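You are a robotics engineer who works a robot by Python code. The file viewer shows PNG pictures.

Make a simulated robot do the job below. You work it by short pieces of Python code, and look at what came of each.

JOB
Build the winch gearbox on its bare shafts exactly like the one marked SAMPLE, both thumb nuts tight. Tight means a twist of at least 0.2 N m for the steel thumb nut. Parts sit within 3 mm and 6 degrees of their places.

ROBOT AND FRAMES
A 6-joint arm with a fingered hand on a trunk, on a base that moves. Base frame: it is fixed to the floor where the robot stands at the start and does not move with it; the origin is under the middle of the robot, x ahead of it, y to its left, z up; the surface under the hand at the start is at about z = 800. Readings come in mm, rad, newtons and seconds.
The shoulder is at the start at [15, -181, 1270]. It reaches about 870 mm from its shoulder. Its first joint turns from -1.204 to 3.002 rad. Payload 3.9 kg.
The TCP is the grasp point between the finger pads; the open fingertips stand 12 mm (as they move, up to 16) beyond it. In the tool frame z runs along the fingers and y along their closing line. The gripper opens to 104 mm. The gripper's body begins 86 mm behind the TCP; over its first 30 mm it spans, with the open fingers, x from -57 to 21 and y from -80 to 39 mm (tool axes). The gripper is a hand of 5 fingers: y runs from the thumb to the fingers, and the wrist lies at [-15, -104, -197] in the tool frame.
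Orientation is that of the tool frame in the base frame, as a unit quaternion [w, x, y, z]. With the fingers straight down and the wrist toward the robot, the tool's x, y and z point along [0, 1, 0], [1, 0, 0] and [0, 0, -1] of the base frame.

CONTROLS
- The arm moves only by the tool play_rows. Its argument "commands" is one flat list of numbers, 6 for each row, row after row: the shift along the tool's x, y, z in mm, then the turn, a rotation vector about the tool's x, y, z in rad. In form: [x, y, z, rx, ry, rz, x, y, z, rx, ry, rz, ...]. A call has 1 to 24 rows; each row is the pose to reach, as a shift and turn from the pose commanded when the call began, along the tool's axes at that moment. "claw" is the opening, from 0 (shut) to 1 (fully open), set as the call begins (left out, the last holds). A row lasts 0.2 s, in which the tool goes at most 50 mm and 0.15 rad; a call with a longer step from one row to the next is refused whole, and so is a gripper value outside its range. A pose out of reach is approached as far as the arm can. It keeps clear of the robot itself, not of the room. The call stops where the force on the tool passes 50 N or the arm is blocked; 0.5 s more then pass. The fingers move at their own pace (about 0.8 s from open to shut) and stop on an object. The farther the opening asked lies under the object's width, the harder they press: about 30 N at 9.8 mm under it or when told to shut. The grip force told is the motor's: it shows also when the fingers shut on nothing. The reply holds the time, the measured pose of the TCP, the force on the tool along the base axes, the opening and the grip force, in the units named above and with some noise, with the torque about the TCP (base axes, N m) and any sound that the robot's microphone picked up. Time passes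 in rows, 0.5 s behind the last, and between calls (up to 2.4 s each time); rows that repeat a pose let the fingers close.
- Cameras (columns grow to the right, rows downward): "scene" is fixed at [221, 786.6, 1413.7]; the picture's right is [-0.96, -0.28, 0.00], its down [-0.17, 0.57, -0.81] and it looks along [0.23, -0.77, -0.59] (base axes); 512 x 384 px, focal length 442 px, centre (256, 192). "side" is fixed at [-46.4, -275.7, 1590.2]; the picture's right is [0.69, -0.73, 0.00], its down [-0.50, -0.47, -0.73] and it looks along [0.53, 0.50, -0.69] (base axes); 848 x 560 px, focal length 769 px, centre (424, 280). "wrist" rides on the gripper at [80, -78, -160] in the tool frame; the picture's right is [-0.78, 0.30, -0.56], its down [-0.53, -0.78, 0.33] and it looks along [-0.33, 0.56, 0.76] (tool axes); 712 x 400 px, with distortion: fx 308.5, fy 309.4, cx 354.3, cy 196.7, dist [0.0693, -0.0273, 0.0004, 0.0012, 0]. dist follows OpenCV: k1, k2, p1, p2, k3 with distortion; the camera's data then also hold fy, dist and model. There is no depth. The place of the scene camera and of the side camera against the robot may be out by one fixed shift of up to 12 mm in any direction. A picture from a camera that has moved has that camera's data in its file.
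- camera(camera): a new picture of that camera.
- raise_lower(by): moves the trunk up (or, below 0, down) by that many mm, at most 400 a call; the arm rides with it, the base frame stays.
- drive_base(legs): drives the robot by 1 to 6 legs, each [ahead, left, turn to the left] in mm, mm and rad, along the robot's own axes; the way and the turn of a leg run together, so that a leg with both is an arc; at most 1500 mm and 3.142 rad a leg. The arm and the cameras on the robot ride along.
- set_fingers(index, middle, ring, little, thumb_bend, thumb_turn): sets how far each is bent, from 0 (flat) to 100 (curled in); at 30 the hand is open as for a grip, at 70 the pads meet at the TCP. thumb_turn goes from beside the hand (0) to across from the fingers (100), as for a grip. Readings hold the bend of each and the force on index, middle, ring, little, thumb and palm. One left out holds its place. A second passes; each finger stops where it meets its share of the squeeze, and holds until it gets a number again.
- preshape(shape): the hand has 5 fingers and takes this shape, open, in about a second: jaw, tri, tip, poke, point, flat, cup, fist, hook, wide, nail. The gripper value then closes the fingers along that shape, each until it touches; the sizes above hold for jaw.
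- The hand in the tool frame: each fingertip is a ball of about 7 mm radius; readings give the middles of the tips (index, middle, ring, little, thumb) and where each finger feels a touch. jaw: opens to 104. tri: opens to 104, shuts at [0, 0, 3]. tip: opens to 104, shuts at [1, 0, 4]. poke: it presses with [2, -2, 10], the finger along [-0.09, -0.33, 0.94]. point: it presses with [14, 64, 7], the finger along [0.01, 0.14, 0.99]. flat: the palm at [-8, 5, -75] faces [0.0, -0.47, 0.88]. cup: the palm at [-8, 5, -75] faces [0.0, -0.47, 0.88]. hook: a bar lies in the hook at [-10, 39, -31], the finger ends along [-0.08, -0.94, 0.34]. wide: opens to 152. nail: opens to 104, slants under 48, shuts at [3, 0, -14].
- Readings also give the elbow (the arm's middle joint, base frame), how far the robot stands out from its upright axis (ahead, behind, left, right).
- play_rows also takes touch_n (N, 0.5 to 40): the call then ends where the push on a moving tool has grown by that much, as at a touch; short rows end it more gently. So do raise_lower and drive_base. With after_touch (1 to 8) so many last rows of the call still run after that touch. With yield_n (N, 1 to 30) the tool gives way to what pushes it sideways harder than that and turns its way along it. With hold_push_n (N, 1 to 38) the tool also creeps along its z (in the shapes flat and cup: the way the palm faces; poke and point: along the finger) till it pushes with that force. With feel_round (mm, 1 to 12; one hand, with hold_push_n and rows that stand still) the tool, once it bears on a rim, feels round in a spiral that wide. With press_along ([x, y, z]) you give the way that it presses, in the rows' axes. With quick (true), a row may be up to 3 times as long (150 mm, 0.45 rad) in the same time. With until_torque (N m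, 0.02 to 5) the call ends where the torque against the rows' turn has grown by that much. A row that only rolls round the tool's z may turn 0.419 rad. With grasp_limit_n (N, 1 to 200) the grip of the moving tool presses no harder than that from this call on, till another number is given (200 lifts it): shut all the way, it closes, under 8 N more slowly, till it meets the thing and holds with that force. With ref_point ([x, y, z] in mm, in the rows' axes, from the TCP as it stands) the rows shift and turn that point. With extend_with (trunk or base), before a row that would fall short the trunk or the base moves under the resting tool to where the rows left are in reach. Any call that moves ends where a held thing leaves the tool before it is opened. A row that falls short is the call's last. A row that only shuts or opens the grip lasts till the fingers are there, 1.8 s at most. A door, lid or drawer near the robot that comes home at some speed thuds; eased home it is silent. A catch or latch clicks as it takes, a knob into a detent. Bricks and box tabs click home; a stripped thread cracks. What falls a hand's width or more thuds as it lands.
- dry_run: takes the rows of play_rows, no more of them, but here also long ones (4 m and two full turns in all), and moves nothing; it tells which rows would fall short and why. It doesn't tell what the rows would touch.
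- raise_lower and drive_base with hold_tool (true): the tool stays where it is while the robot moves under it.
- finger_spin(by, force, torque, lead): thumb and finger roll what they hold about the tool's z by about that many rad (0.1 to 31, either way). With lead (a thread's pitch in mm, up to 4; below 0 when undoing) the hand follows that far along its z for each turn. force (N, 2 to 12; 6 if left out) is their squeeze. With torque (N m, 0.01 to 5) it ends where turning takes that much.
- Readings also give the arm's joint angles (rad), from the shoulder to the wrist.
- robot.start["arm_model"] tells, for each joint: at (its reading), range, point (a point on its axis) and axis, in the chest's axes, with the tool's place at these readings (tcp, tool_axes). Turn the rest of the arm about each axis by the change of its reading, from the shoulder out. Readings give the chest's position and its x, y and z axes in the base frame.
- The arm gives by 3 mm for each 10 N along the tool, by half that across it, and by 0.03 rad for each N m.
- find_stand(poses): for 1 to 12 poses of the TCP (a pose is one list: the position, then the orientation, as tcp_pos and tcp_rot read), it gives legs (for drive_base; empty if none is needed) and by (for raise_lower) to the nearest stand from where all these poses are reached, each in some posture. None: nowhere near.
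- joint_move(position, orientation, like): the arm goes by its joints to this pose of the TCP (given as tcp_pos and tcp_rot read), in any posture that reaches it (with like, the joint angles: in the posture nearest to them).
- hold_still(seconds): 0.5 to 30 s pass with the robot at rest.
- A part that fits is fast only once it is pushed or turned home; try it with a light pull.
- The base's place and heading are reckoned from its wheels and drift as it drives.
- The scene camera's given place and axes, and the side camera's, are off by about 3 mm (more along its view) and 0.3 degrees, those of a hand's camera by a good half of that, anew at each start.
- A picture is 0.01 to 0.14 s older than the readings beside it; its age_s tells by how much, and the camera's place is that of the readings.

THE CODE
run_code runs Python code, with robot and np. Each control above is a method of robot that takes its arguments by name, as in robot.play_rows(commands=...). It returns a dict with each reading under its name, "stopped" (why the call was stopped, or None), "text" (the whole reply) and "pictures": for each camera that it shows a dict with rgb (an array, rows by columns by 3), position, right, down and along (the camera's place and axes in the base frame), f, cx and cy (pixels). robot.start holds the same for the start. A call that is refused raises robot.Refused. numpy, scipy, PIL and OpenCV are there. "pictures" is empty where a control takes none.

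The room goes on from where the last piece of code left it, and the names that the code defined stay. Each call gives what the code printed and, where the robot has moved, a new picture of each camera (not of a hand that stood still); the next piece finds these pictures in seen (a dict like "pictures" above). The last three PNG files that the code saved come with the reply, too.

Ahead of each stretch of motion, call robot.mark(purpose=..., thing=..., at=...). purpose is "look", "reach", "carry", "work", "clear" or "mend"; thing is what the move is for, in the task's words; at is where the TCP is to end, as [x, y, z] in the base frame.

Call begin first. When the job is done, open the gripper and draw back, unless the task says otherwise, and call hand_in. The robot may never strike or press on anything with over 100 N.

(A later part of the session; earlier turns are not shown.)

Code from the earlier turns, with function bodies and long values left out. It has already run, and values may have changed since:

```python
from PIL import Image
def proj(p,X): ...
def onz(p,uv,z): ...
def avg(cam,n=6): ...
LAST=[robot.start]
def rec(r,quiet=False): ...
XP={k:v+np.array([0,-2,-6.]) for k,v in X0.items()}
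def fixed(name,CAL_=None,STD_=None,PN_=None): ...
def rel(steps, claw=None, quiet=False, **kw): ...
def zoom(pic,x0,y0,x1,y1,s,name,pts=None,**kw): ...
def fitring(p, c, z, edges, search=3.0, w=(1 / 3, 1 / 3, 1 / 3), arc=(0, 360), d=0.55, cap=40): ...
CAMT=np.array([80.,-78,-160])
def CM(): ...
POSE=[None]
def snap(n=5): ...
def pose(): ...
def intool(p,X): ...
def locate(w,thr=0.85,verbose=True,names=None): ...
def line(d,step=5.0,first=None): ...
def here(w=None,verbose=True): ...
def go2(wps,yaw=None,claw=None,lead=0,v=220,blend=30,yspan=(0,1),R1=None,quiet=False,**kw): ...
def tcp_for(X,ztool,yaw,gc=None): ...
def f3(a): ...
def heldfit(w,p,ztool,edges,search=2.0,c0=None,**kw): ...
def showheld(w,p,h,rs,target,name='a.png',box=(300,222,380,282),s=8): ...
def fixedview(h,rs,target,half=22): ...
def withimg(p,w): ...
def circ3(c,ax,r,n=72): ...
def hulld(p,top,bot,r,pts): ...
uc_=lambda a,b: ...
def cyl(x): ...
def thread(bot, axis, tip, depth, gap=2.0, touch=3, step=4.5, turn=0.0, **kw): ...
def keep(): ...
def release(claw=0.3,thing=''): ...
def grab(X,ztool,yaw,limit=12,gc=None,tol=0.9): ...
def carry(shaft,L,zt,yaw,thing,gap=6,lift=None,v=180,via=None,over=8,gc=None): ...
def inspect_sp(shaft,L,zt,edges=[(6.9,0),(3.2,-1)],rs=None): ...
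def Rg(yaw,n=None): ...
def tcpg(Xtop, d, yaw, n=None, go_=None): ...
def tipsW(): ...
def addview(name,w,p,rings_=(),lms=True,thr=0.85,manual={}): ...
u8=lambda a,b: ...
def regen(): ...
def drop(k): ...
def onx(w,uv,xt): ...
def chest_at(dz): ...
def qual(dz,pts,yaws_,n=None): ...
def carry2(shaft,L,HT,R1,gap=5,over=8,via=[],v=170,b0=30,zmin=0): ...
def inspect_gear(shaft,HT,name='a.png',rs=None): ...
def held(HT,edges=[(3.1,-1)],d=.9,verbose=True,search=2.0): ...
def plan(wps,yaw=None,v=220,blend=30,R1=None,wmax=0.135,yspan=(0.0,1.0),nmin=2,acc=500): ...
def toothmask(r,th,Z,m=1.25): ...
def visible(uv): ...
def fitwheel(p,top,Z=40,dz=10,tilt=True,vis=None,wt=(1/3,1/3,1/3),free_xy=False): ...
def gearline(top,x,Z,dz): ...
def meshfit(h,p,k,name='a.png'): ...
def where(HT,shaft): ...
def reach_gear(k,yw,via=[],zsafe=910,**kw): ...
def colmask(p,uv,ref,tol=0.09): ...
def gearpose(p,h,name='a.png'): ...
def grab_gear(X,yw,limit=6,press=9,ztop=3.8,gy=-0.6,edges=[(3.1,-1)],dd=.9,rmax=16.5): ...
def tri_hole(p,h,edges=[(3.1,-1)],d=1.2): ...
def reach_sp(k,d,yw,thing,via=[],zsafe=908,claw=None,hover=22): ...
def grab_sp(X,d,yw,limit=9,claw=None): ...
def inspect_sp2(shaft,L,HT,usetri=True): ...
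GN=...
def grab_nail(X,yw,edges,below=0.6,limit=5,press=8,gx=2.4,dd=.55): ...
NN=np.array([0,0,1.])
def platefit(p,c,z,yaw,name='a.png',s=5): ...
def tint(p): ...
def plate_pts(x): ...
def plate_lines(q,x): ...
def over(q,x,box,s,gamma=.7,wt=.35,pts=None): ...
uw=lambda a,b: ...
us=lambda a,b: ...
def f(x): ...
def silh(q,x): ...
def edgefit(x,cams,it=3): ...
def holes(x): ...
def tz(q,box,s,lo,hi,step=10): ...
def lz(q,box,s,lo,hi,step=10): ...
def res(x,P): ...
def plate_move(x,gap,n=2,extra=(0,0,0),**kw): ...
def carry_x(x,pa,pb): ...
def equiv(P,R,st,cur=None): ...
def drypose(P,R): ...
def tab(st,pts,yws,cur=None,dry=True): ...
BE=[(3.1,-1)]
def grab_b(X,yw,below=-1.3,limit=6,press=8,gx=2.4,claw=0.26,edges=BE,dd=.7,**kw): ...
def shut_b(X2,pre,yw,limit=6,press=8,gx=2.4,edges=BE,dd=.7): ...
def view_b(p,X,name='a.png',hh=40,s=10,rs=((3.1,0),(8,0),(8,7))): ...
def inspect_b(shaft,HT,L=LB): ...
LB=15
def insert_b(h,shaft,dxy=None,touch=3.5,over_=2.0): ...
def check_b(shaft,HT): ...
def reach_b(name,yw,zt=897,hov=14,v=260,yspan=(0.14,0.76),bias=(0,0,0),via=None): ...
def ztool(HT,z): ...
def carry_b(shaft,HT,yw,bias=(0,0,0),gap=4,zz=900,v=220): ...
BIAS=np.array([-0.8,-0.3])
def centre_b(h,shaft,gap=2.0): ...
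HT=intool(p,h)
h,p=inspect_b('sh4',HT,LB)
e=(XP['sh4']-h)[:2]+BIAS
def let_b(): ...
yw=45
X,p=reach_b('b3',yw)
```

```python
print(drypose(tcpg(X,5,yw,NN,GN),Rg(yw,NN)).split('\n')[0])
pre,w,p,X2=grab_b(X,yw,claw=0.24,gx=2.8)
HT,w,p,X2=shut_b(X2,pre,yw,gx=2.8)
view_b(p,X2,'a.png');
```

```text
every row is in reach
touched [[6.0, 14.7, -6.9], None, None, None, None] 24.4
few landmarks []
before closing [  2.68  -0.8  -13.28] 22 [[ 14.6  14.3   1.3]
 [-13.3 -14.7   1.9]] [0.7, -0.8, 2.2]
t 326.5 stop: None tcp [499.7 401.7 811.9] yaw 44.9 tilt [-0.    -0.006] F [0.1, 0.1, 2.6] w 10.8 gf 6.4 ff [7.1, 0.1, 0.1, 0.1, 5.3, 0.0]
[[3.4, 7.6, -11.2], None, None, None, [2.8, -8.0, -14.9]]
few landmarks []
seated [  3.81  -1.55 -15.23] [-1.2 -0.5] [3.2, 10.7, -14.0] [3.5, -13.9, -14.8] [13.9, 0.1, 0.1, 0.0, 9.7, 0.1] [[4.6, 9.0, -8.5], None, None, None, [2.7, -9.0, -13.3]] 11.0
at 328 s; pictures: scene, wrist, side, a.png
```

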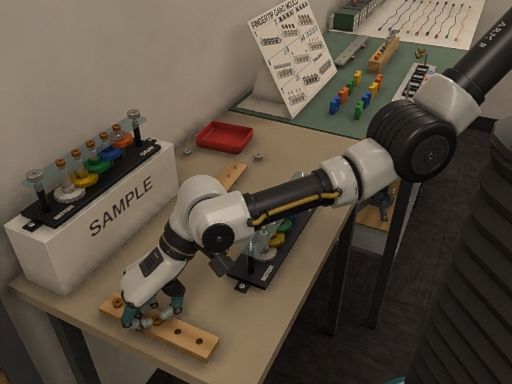

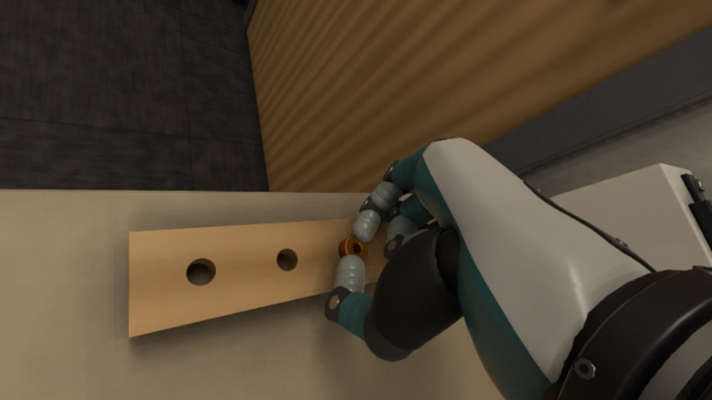

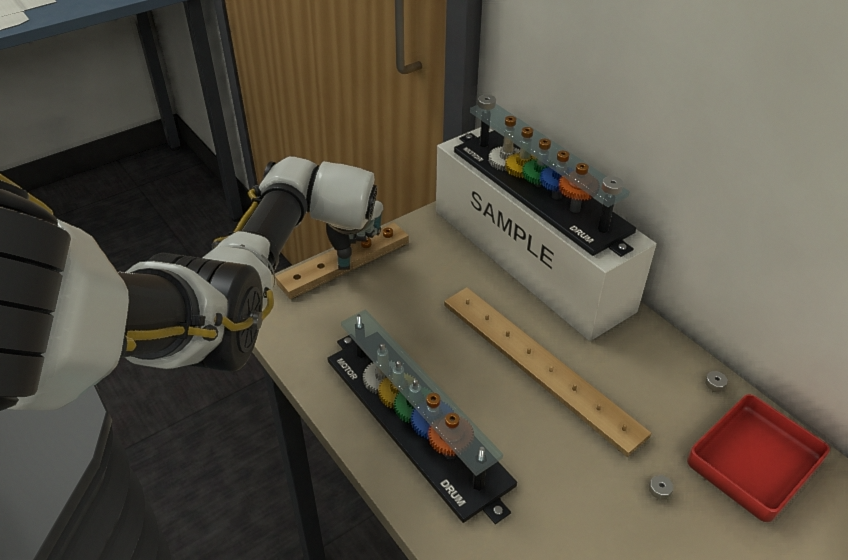

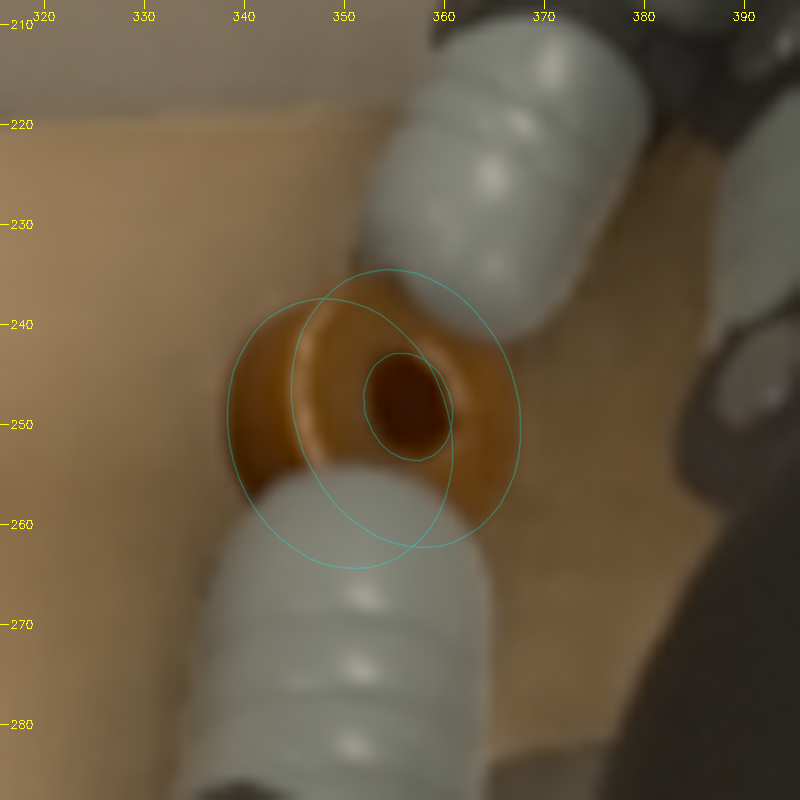

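```python
HT=ztool(HT,-14.0); print(HT)
carry_b('sh3',HT,30,bias=(0.3,0.3,0),gap=3)
h,p=inspect_b('sh3',HT,LB); print((XP['sh3']-h)[:2]+BIAS)
```

```text
[  3.16444085  -0.90713262 -14.        ]
t 331.4 stop: None tcp [367.6 127.6 881.9] yaw 30.3 tilt [-0.006 -0.006] F [0.2, 0.8, -1.2] w 10.2 gf 5.9 ff [5.5, 0.0, 0.0, 0.0, 5.4, 0.1]
locate 6 rms 0.39 [('cornerMb', np.float64(0.8))] [ 0.1  0.2  0.2  3.3  1.6 -1.5]
in tool [  2.96  -1.26 -14.  ] 16 to go [-0.62 -1.05 -4.11] tilt [-0.002 -0.002] [3.2, 10.7, -14.0] [3.5, -13.9, -14.8]
[-1.41545804 -1.3511049 ]
at 331 s; pictures: scene, wrist, side, a.png
```

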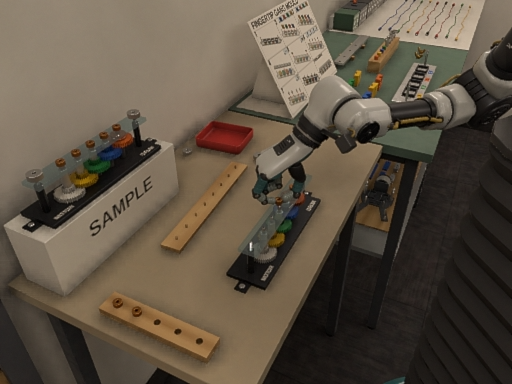

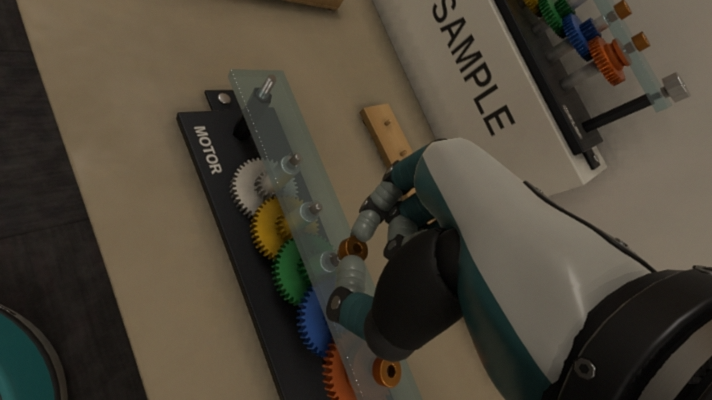

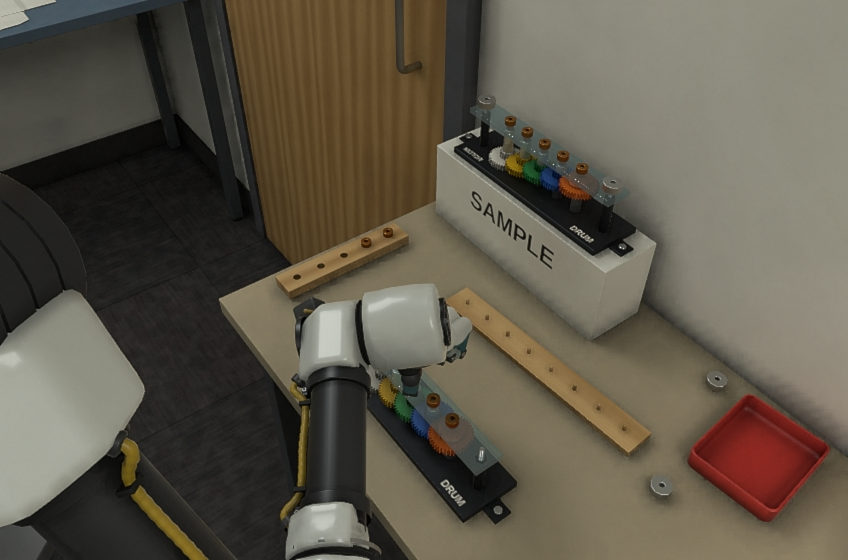

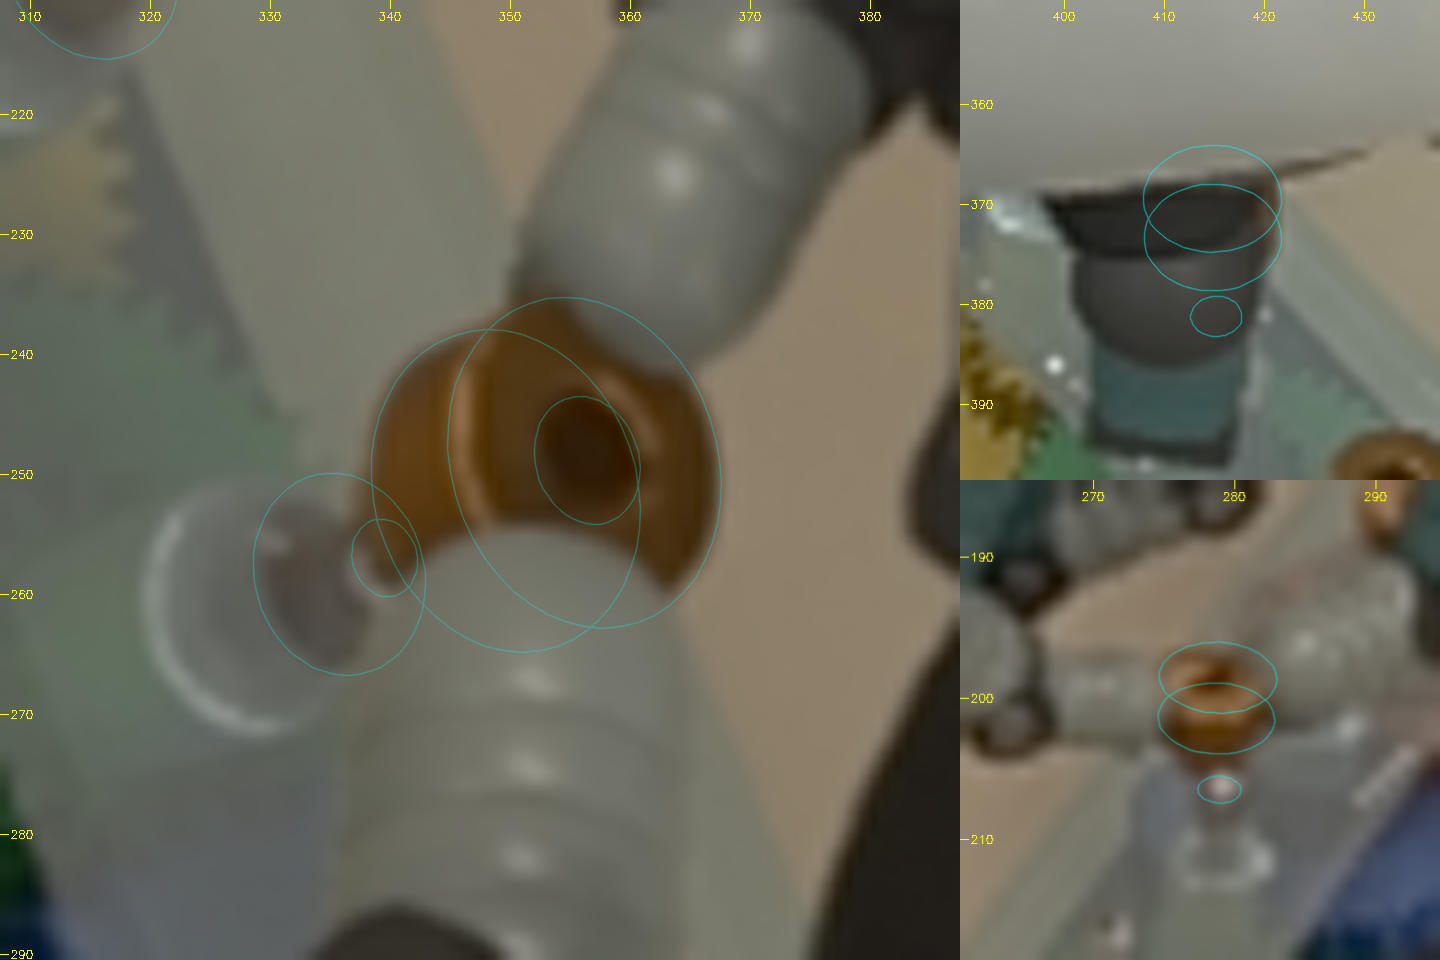

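```python
HT=intool(p,h)
insert_b(h,'sh3',(-1.0,-1.15),touch=4,over_=1.0); hz,p=check_b('sh3',HT)
```

```text
t 333.7 stop: stopped in row 7: the force on the tool changed by as much as was asked; the commanded pose now lies on the row's line, as far along as the tool got tcp [366.6 125.9 865.7] yaw 30.3 tilt [-0.006 -0.006] F [1.0, 0.0, 0.8] w 11.6 gf 6.3 ff [7.3, 0.0, 0.1, 0.0, 6.6, 0.1]
None [[2.2, 5.5, -11.2], None, None, None, [3.6, -8.9, -16.1]]
rigid top [-3.000e-01 -2.400e-01  8.808e+02] on-axis top [-8.0000e-02 -3.0000e-01  8.8049e+02] 15 [3.2, 10.7, -14.0] [1.9, -14.1, -14.5]
at 334 s; pictures: scene, wrist, side, a.png
```

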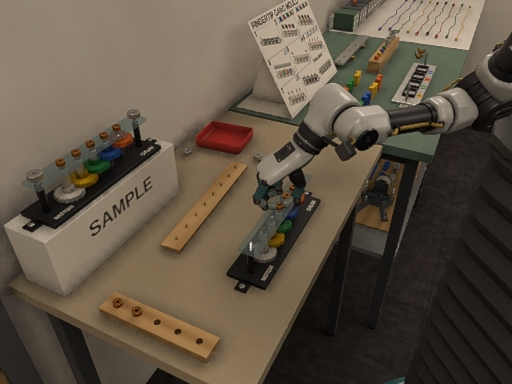

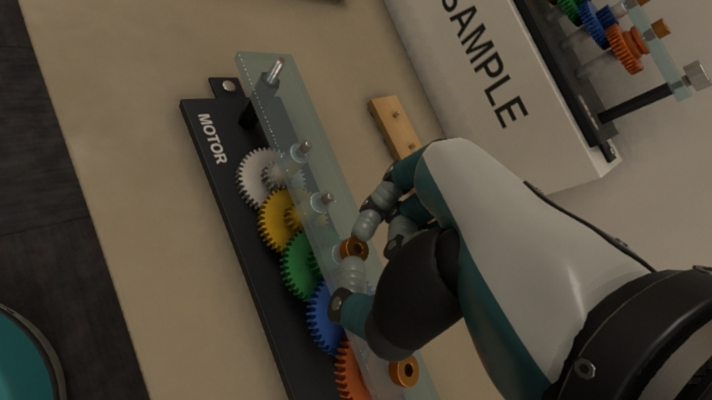

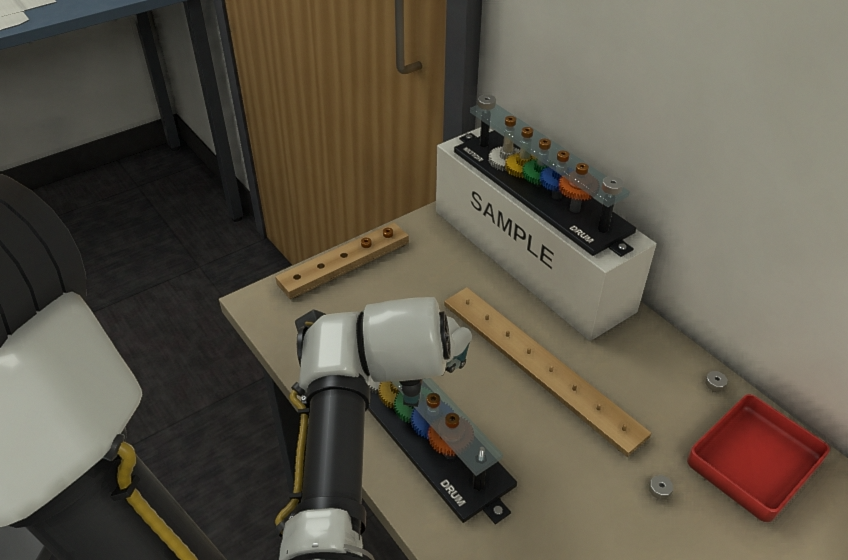

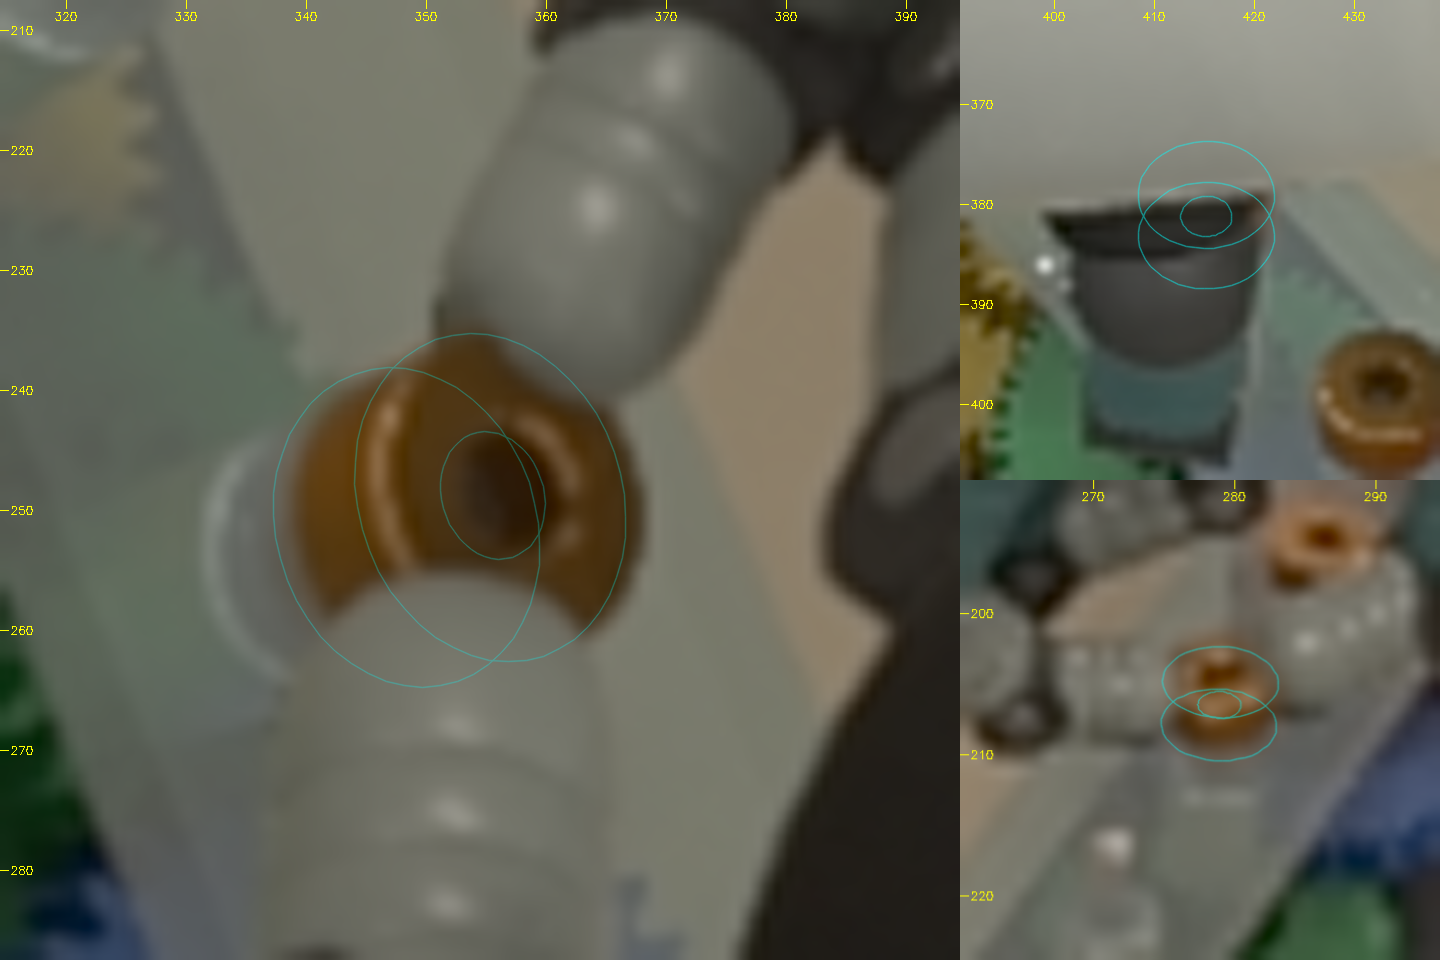

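```python
let_b()
yw=32; a0=pose()[0]; X=XP['b4']; t=tcpg(X,-14,yw,NN,GN)
robot.mark(purpose='reach',thing='bushing',at=f3(t))
go2([[a0[0],a0[1],900],[t[0],t[1],906]],R1=Rg(yw,NN),v=240,blend=[20],yspan=(0.14,0.9))
rec(robot.raise_lower(by=-75)); print(LAST[0]['chest position'],LAST[0]['trunk travel left (down, up)'])
drop('b4'); w=snap(8); p=here(w,verbose=False); X2,sc=fitring(p,X,X[2],BE,d=.7,search=6); print(np.round(X2-X,2),round(sc),'in tool',np.round(intool(p,X2),2)); view_b(p,X2,'a.png'); X=X2
```

```text
26.3 [0.0, 0.0, 0.0, 0.0, 0.0, 0.0] None
t 337.8 stop: None tcp [539.9 395.5 903.3] yaw 31.4 tilt [-0.002  0.001] F [0.2, -0.3, 0.6] w 25.1 gf 0.0 ff [0.1, 0.0, 0.0, 0.0, 0.1, 0.0]
t 339.4 stop: None tcp [541.6 395.2 829.7] yaw 31.4 tilt [-0.002  0.001] F [0.2, -0.6, -0.1] w 25.1 gf 0.0 ff [0.1, 0.0, 0.1, 0.0, 0.1, 0.0]
[-142.9, 197.4, 1261.8] [-366.0, 92.0]
few landmarks []
[-0.65  0.15  0.  ] 22 in tool [ 4.61 -4.14  3.87]
at 339 s; pictures: scene, wrist, side, a.png
```

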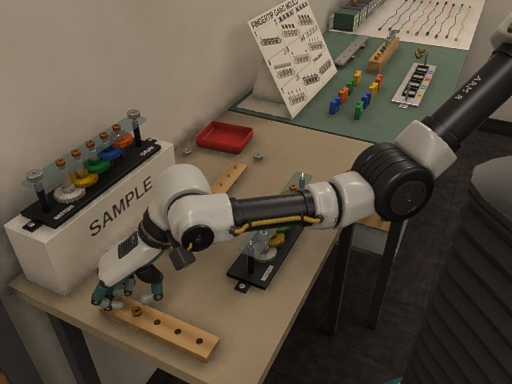

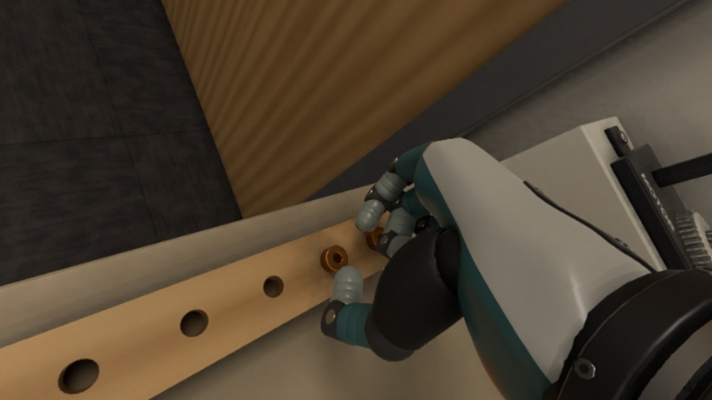

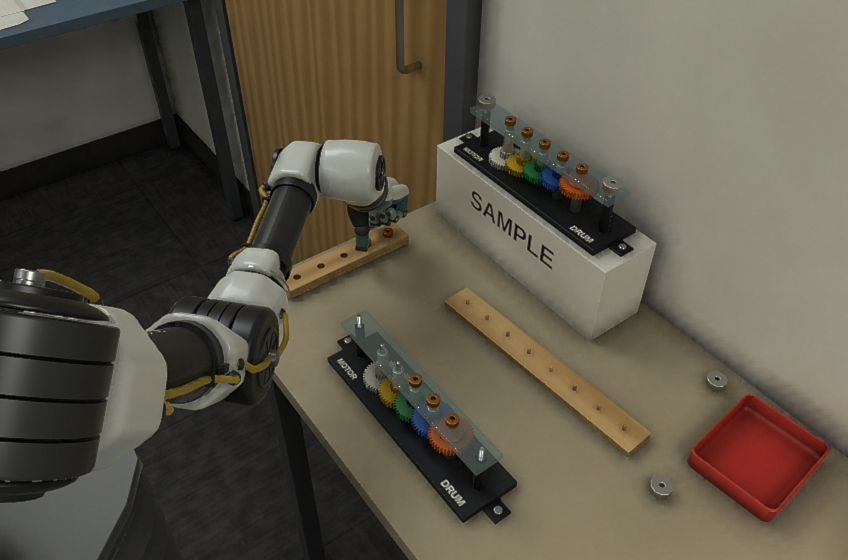

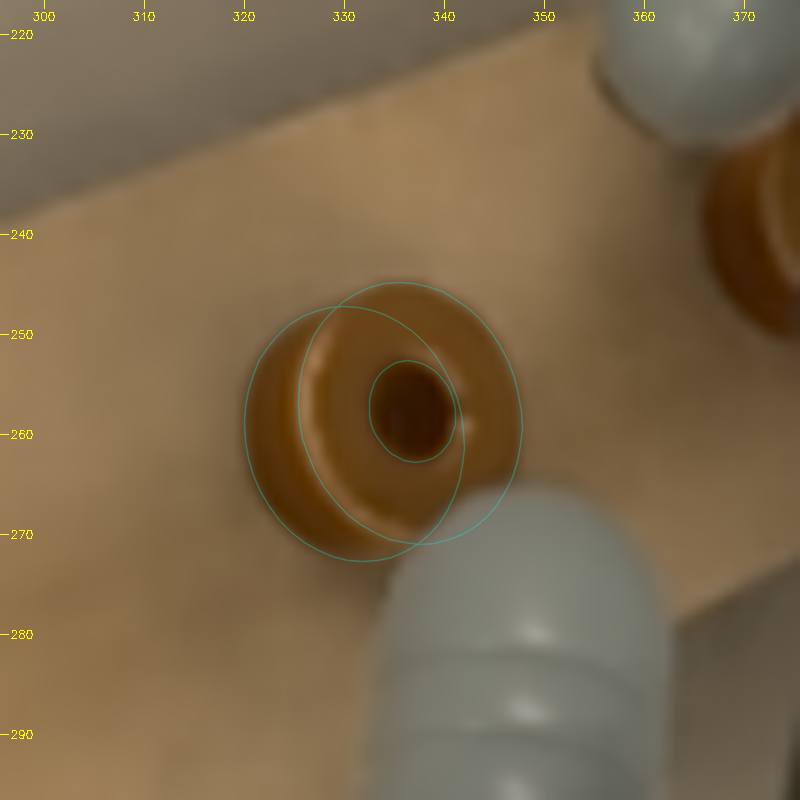

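```python
print(drypose(tcpg(X,5,yw,NN,GN),Rg(yw,NN)).split('\n')[0])
pre,w,p,X2=grab_b(X,yw,claw=0.24,gx=2.8)
HT,w,p,X2=shut_b(X2,pre,yw,gx=2.8)
view_b(p,X2,'a.png');
```

```text
every row is in reach
touched [[5.9, 15.3, -5.6], None, None, None, None] 24.5
few landmarks []
before closing [  2.02  -0.26 -12.45] 24 [[ 16.    9.6   1.9]
 [-17.4 -11.3   1.7]] [-0.4, 0.0, -0.8]
t 343.5 stop: None tcp [538.4 394.7 812.9] yaw 31.9 tilt [ 0.001 -0.007] F [0.3, -0.1, 1.3] w 9.3 gf 6.4 ff [6.9, 0.1, 0.0, 0.0, 6.5, 0.1]
[[4.0, 6.6, -11.4], None, None, None, [1.7, -7.8, -13.1]]
few landmarks []
seated [  2.86  -0.84 -13.88] [0.3 1.1] [3.2, 10.6, -14.2] [2.5, -13.5, -15.0] [13.3, 0.0, 0.0, 0.0, 10.0, 0.0] [[3.6, 8.8, -9.4], None, None, None, [2.5, -9.0, -13.5]] 10.4
at 345 s; pictures: scene, wrist, side, a.png
```

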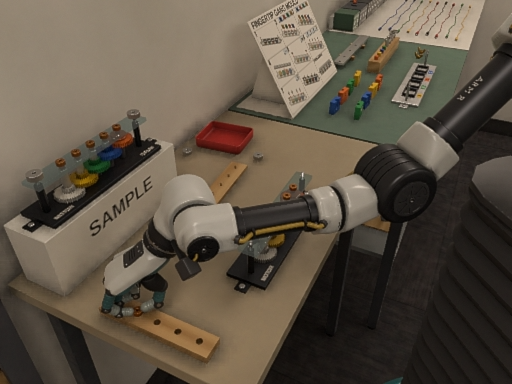

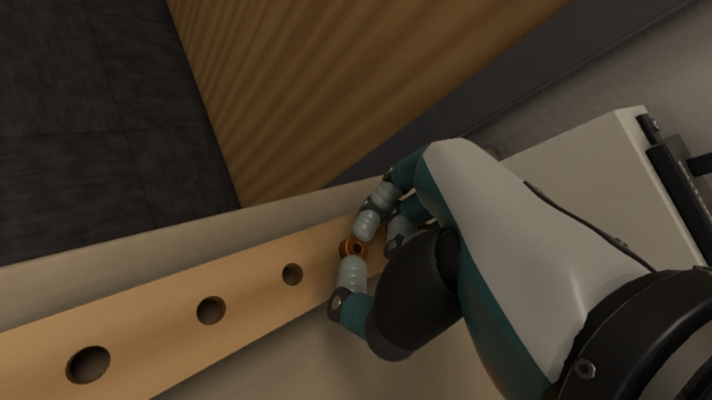

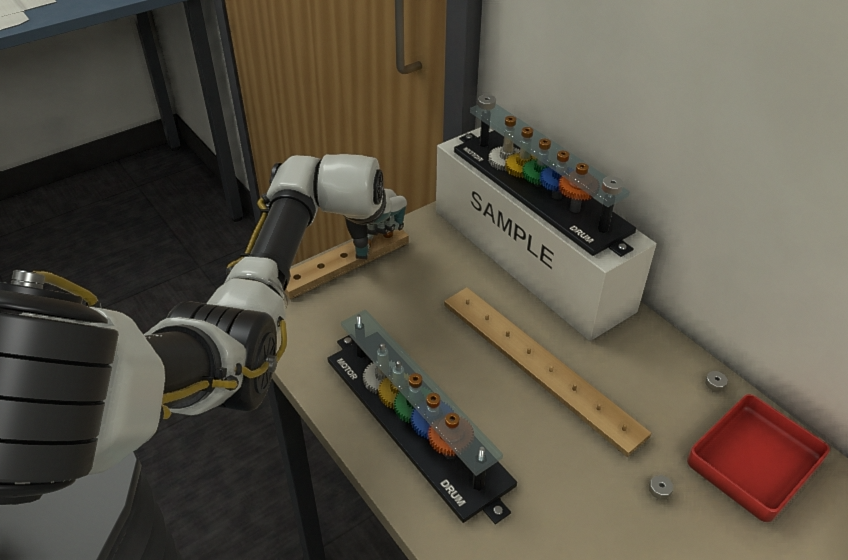

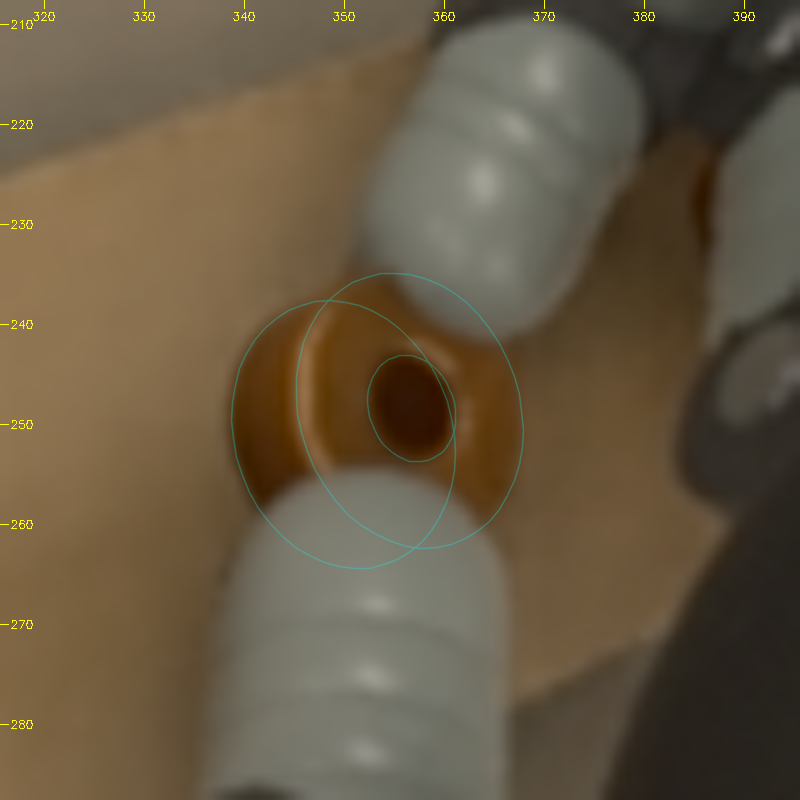

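```python
HT=ztool(HT,-14.0); print(HT)
carry_b('sh2',HT,28,bias=(-0.3,-0.5,0),gap=3)
h,p=inspect_b('sh2',HT,LB); print((XP['sh2']-h)[:2]+BIAS)
```

```text
[  2.92245381  -0.90620322 -14.        ]
t 348.1 stop: None tcp [372.7 158.9 878.3] yaw 28.2 tilt [-0.002 -0.003] F [-0.6, 0.4, -0.7] w 8.3 gf 6.5 ff [4.5, 0.0, 0.0, 0.0, 5.7, 0.1]
locate 6 rms 0.16 [] [-0.5 -0.3 -0.5 -0.6  1.5 -2.1]
in tool [  1.22  -3.24 -13.98] 13 to go [ 1.25  4.74 -2.83] tilt [-0.002 -0.005] [2.3, 10.3, -12.4] [1.0, -14.7, -14.1]
[0.45359488 4.43630351]
at 348 s; pictures: scene, wrist, side, a.png
```

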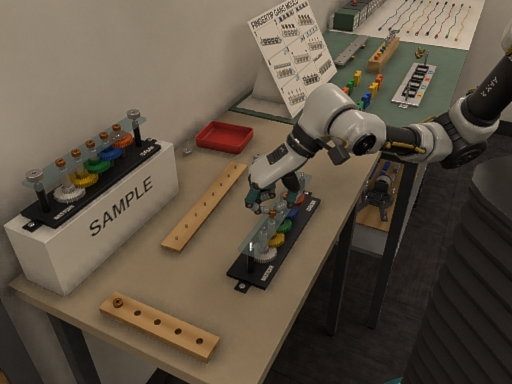

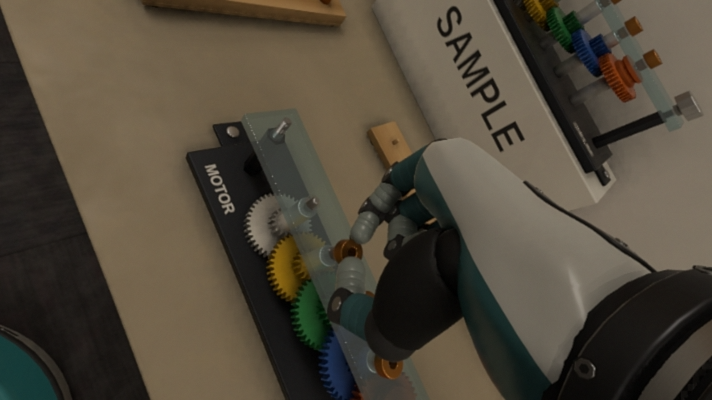

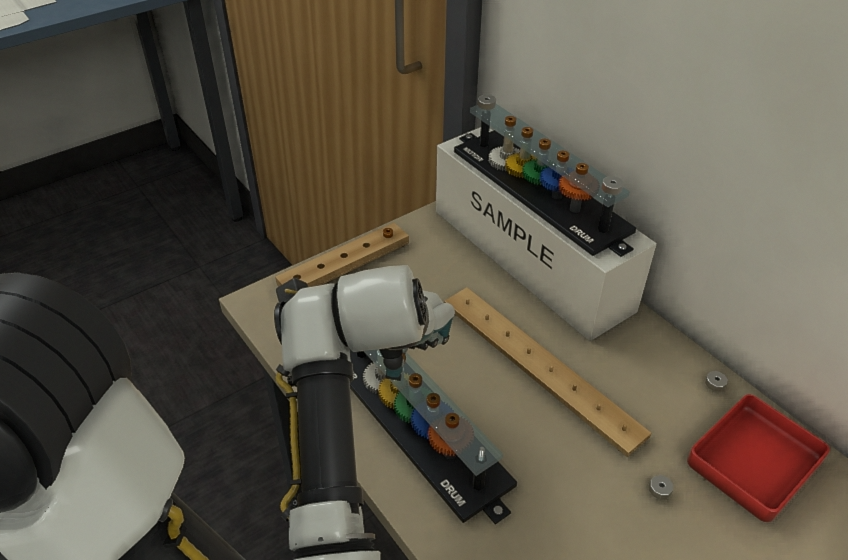

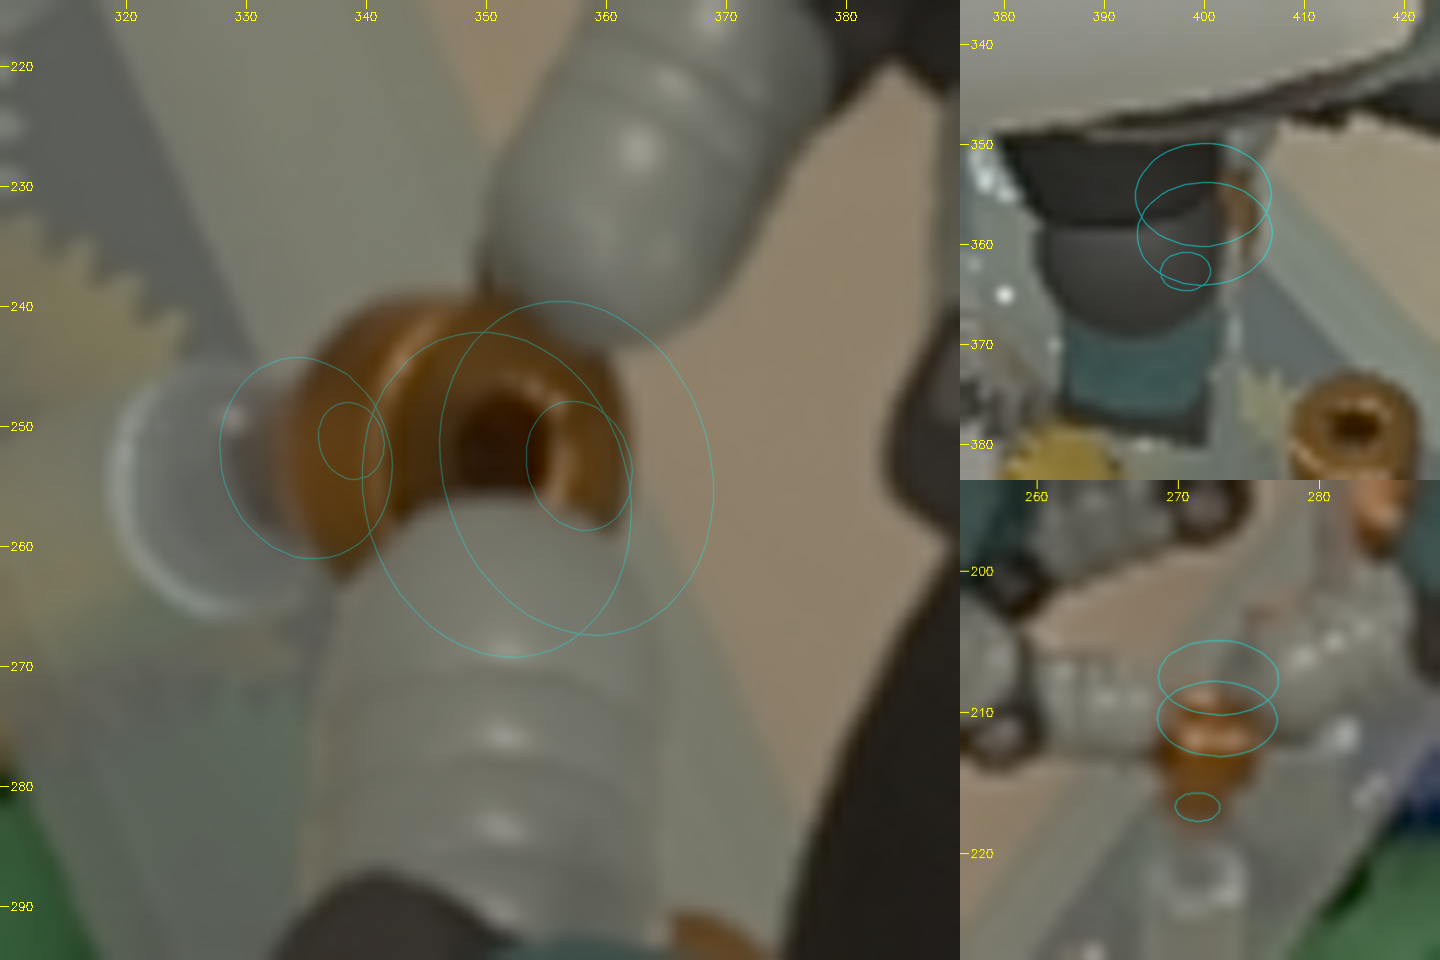

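```python
w=snap(12); p=here(w); pC=withimg(fixed('C'),avg('scene',16)); pS=withimg(fixed('S'),avg('side',12))
print(LAST[0]['touch'],LAST[0]['force'],LAST[0]['finger forces'])
s=XP['sh2']
Image.fromarray(np.hstack([zoom(p,322,230,372,275,20,None,gamma=.6,step=5),zoom(pC,260,200,285,226,35,None,gamma=.7,step=5)[:900]])).save('a.png')
Image.fromarray(zoom(pS,380,340,420,380,20,None,gamma=.7,step=5)).save('b.png')
for z in (886,888,890,892):
    X=onz(p,(351.3,252.2),z); print(z,np.round(X-[s[0],s[1],0],2),np.round(intool(p,X),1),np.round(proj(pC,X),1),np.round(proj(pS,X),1))
print(proj(pC,s),proj(pS,s),proj(p,s))
```

```text
locate 6 rms 0.16 [] [-0.5 -0.3 -0.5 -0.6  1.5 -2.1]
[[1.1, 5.3, -8.1], None, None, None, [1.1, -9.7, -6.5]] [-0.6, 0.4, -0.7] [4.5, 0.0, 0.0, 0.0, 5.7, 0.1]
886 [ 8.20e-01 -3.52e+00  8.86e+02] [ 1.3 -0.8 -6. ] [[271.5 211. ]] [[400.5 357.9]]
888 [-5.40e-01 -3.08e+00  8.88e+02] [ 2.4 -1.8 -8. ] [[272.1 210.5]] [[399.4 357.2]]
890 [ -1.9   -2.64 890.  ] [  3.4  -2.8 -10. ] [[272.8 209.9]] [[398.3 356.6]]
892 [ -3.26  -2.21 892.  ] [  4.4  -3.8 -12. ] [[273.5 209.3]] [[397.2 355.9]]
[[271.32913078 216.25422061]] [[398.05209187 362.09765886]] [[338.77627212 251.22765836]]
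at 348 s; pictures: a.png, b.png
```

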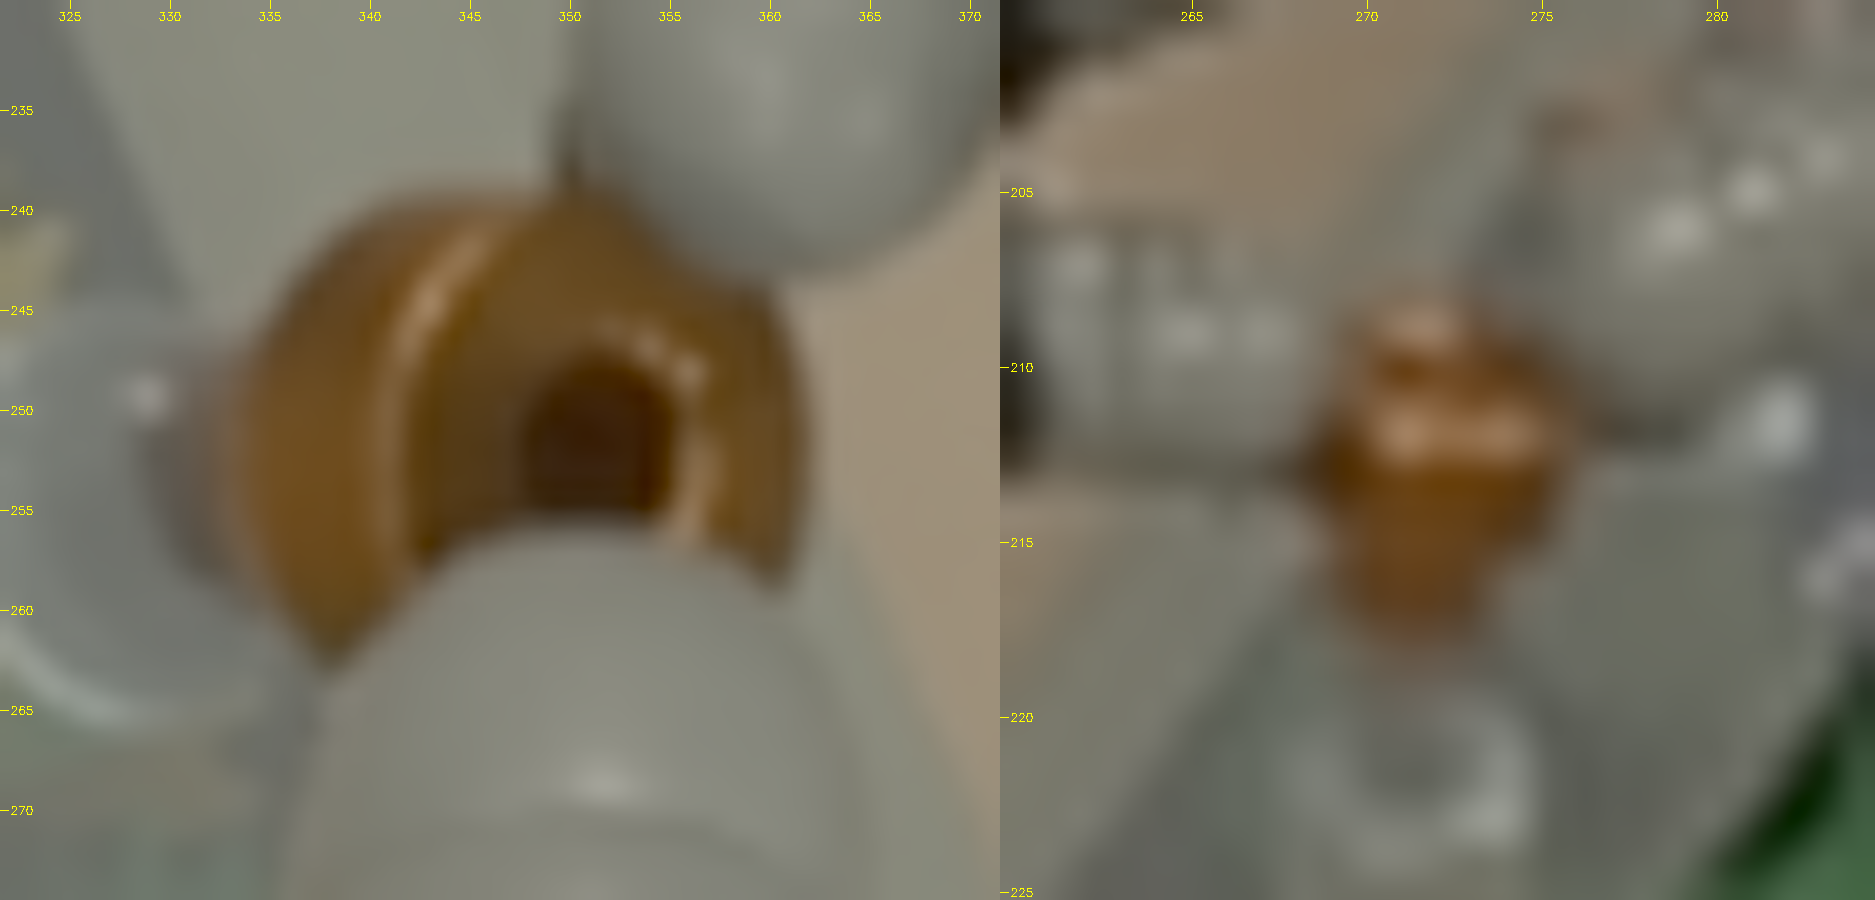

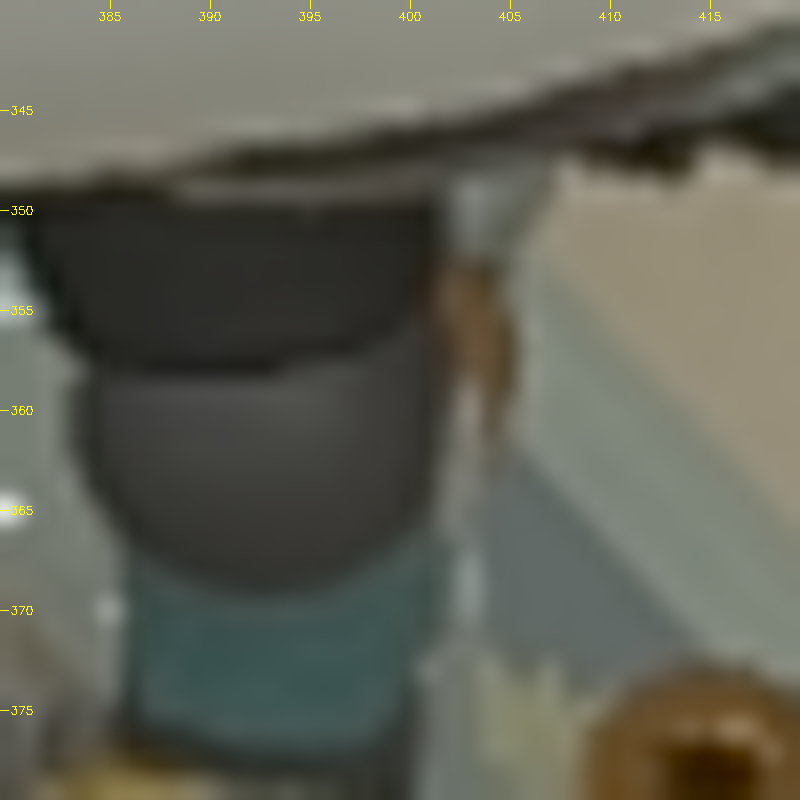

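```python
rel([[0.3,0.6,-2],[0.8,1.7,-3.5],[1.1,2.6,-5],[1.1,2.7,-7],[1.1,2.7,-9],[1.1,2.7,-10.5]],touch_n=3.5); print(LAST[0].get('sound'),LAST[0].get('touch'))
HT=np.array([2.9,-2.4,-9.3]); hz,p=check_b('sh2',HT)
```

```text
t 349.4 stop: stopped in row 4: the force on the tool changed by as much as was asked; the commanded pose now lies on the row's line, as far along as the tool got tcp [373.9 161.7 875. ] yaw 28.2 tilt [-0.002 -0.003] F [-0.6, -0.5, -0.5] w 8.3 gf 6.4 ff [5.0, 0.1, 0.0, 0.0, 5.7, 0.1]
None [[2.8, 5.5, -8.2], None, None, None, [2.1, -9.0, -7.4]]
rigid top [ -1.38   1.61 885.7 ] on-axis top [3.3000e-01 1.0900e+00 8.8317e+02] 18 [3.6, 10.4, -12.9] [3.4, -14.5, -14.8]
at 349 s; pictures: scene, wrist, side, a.png
```

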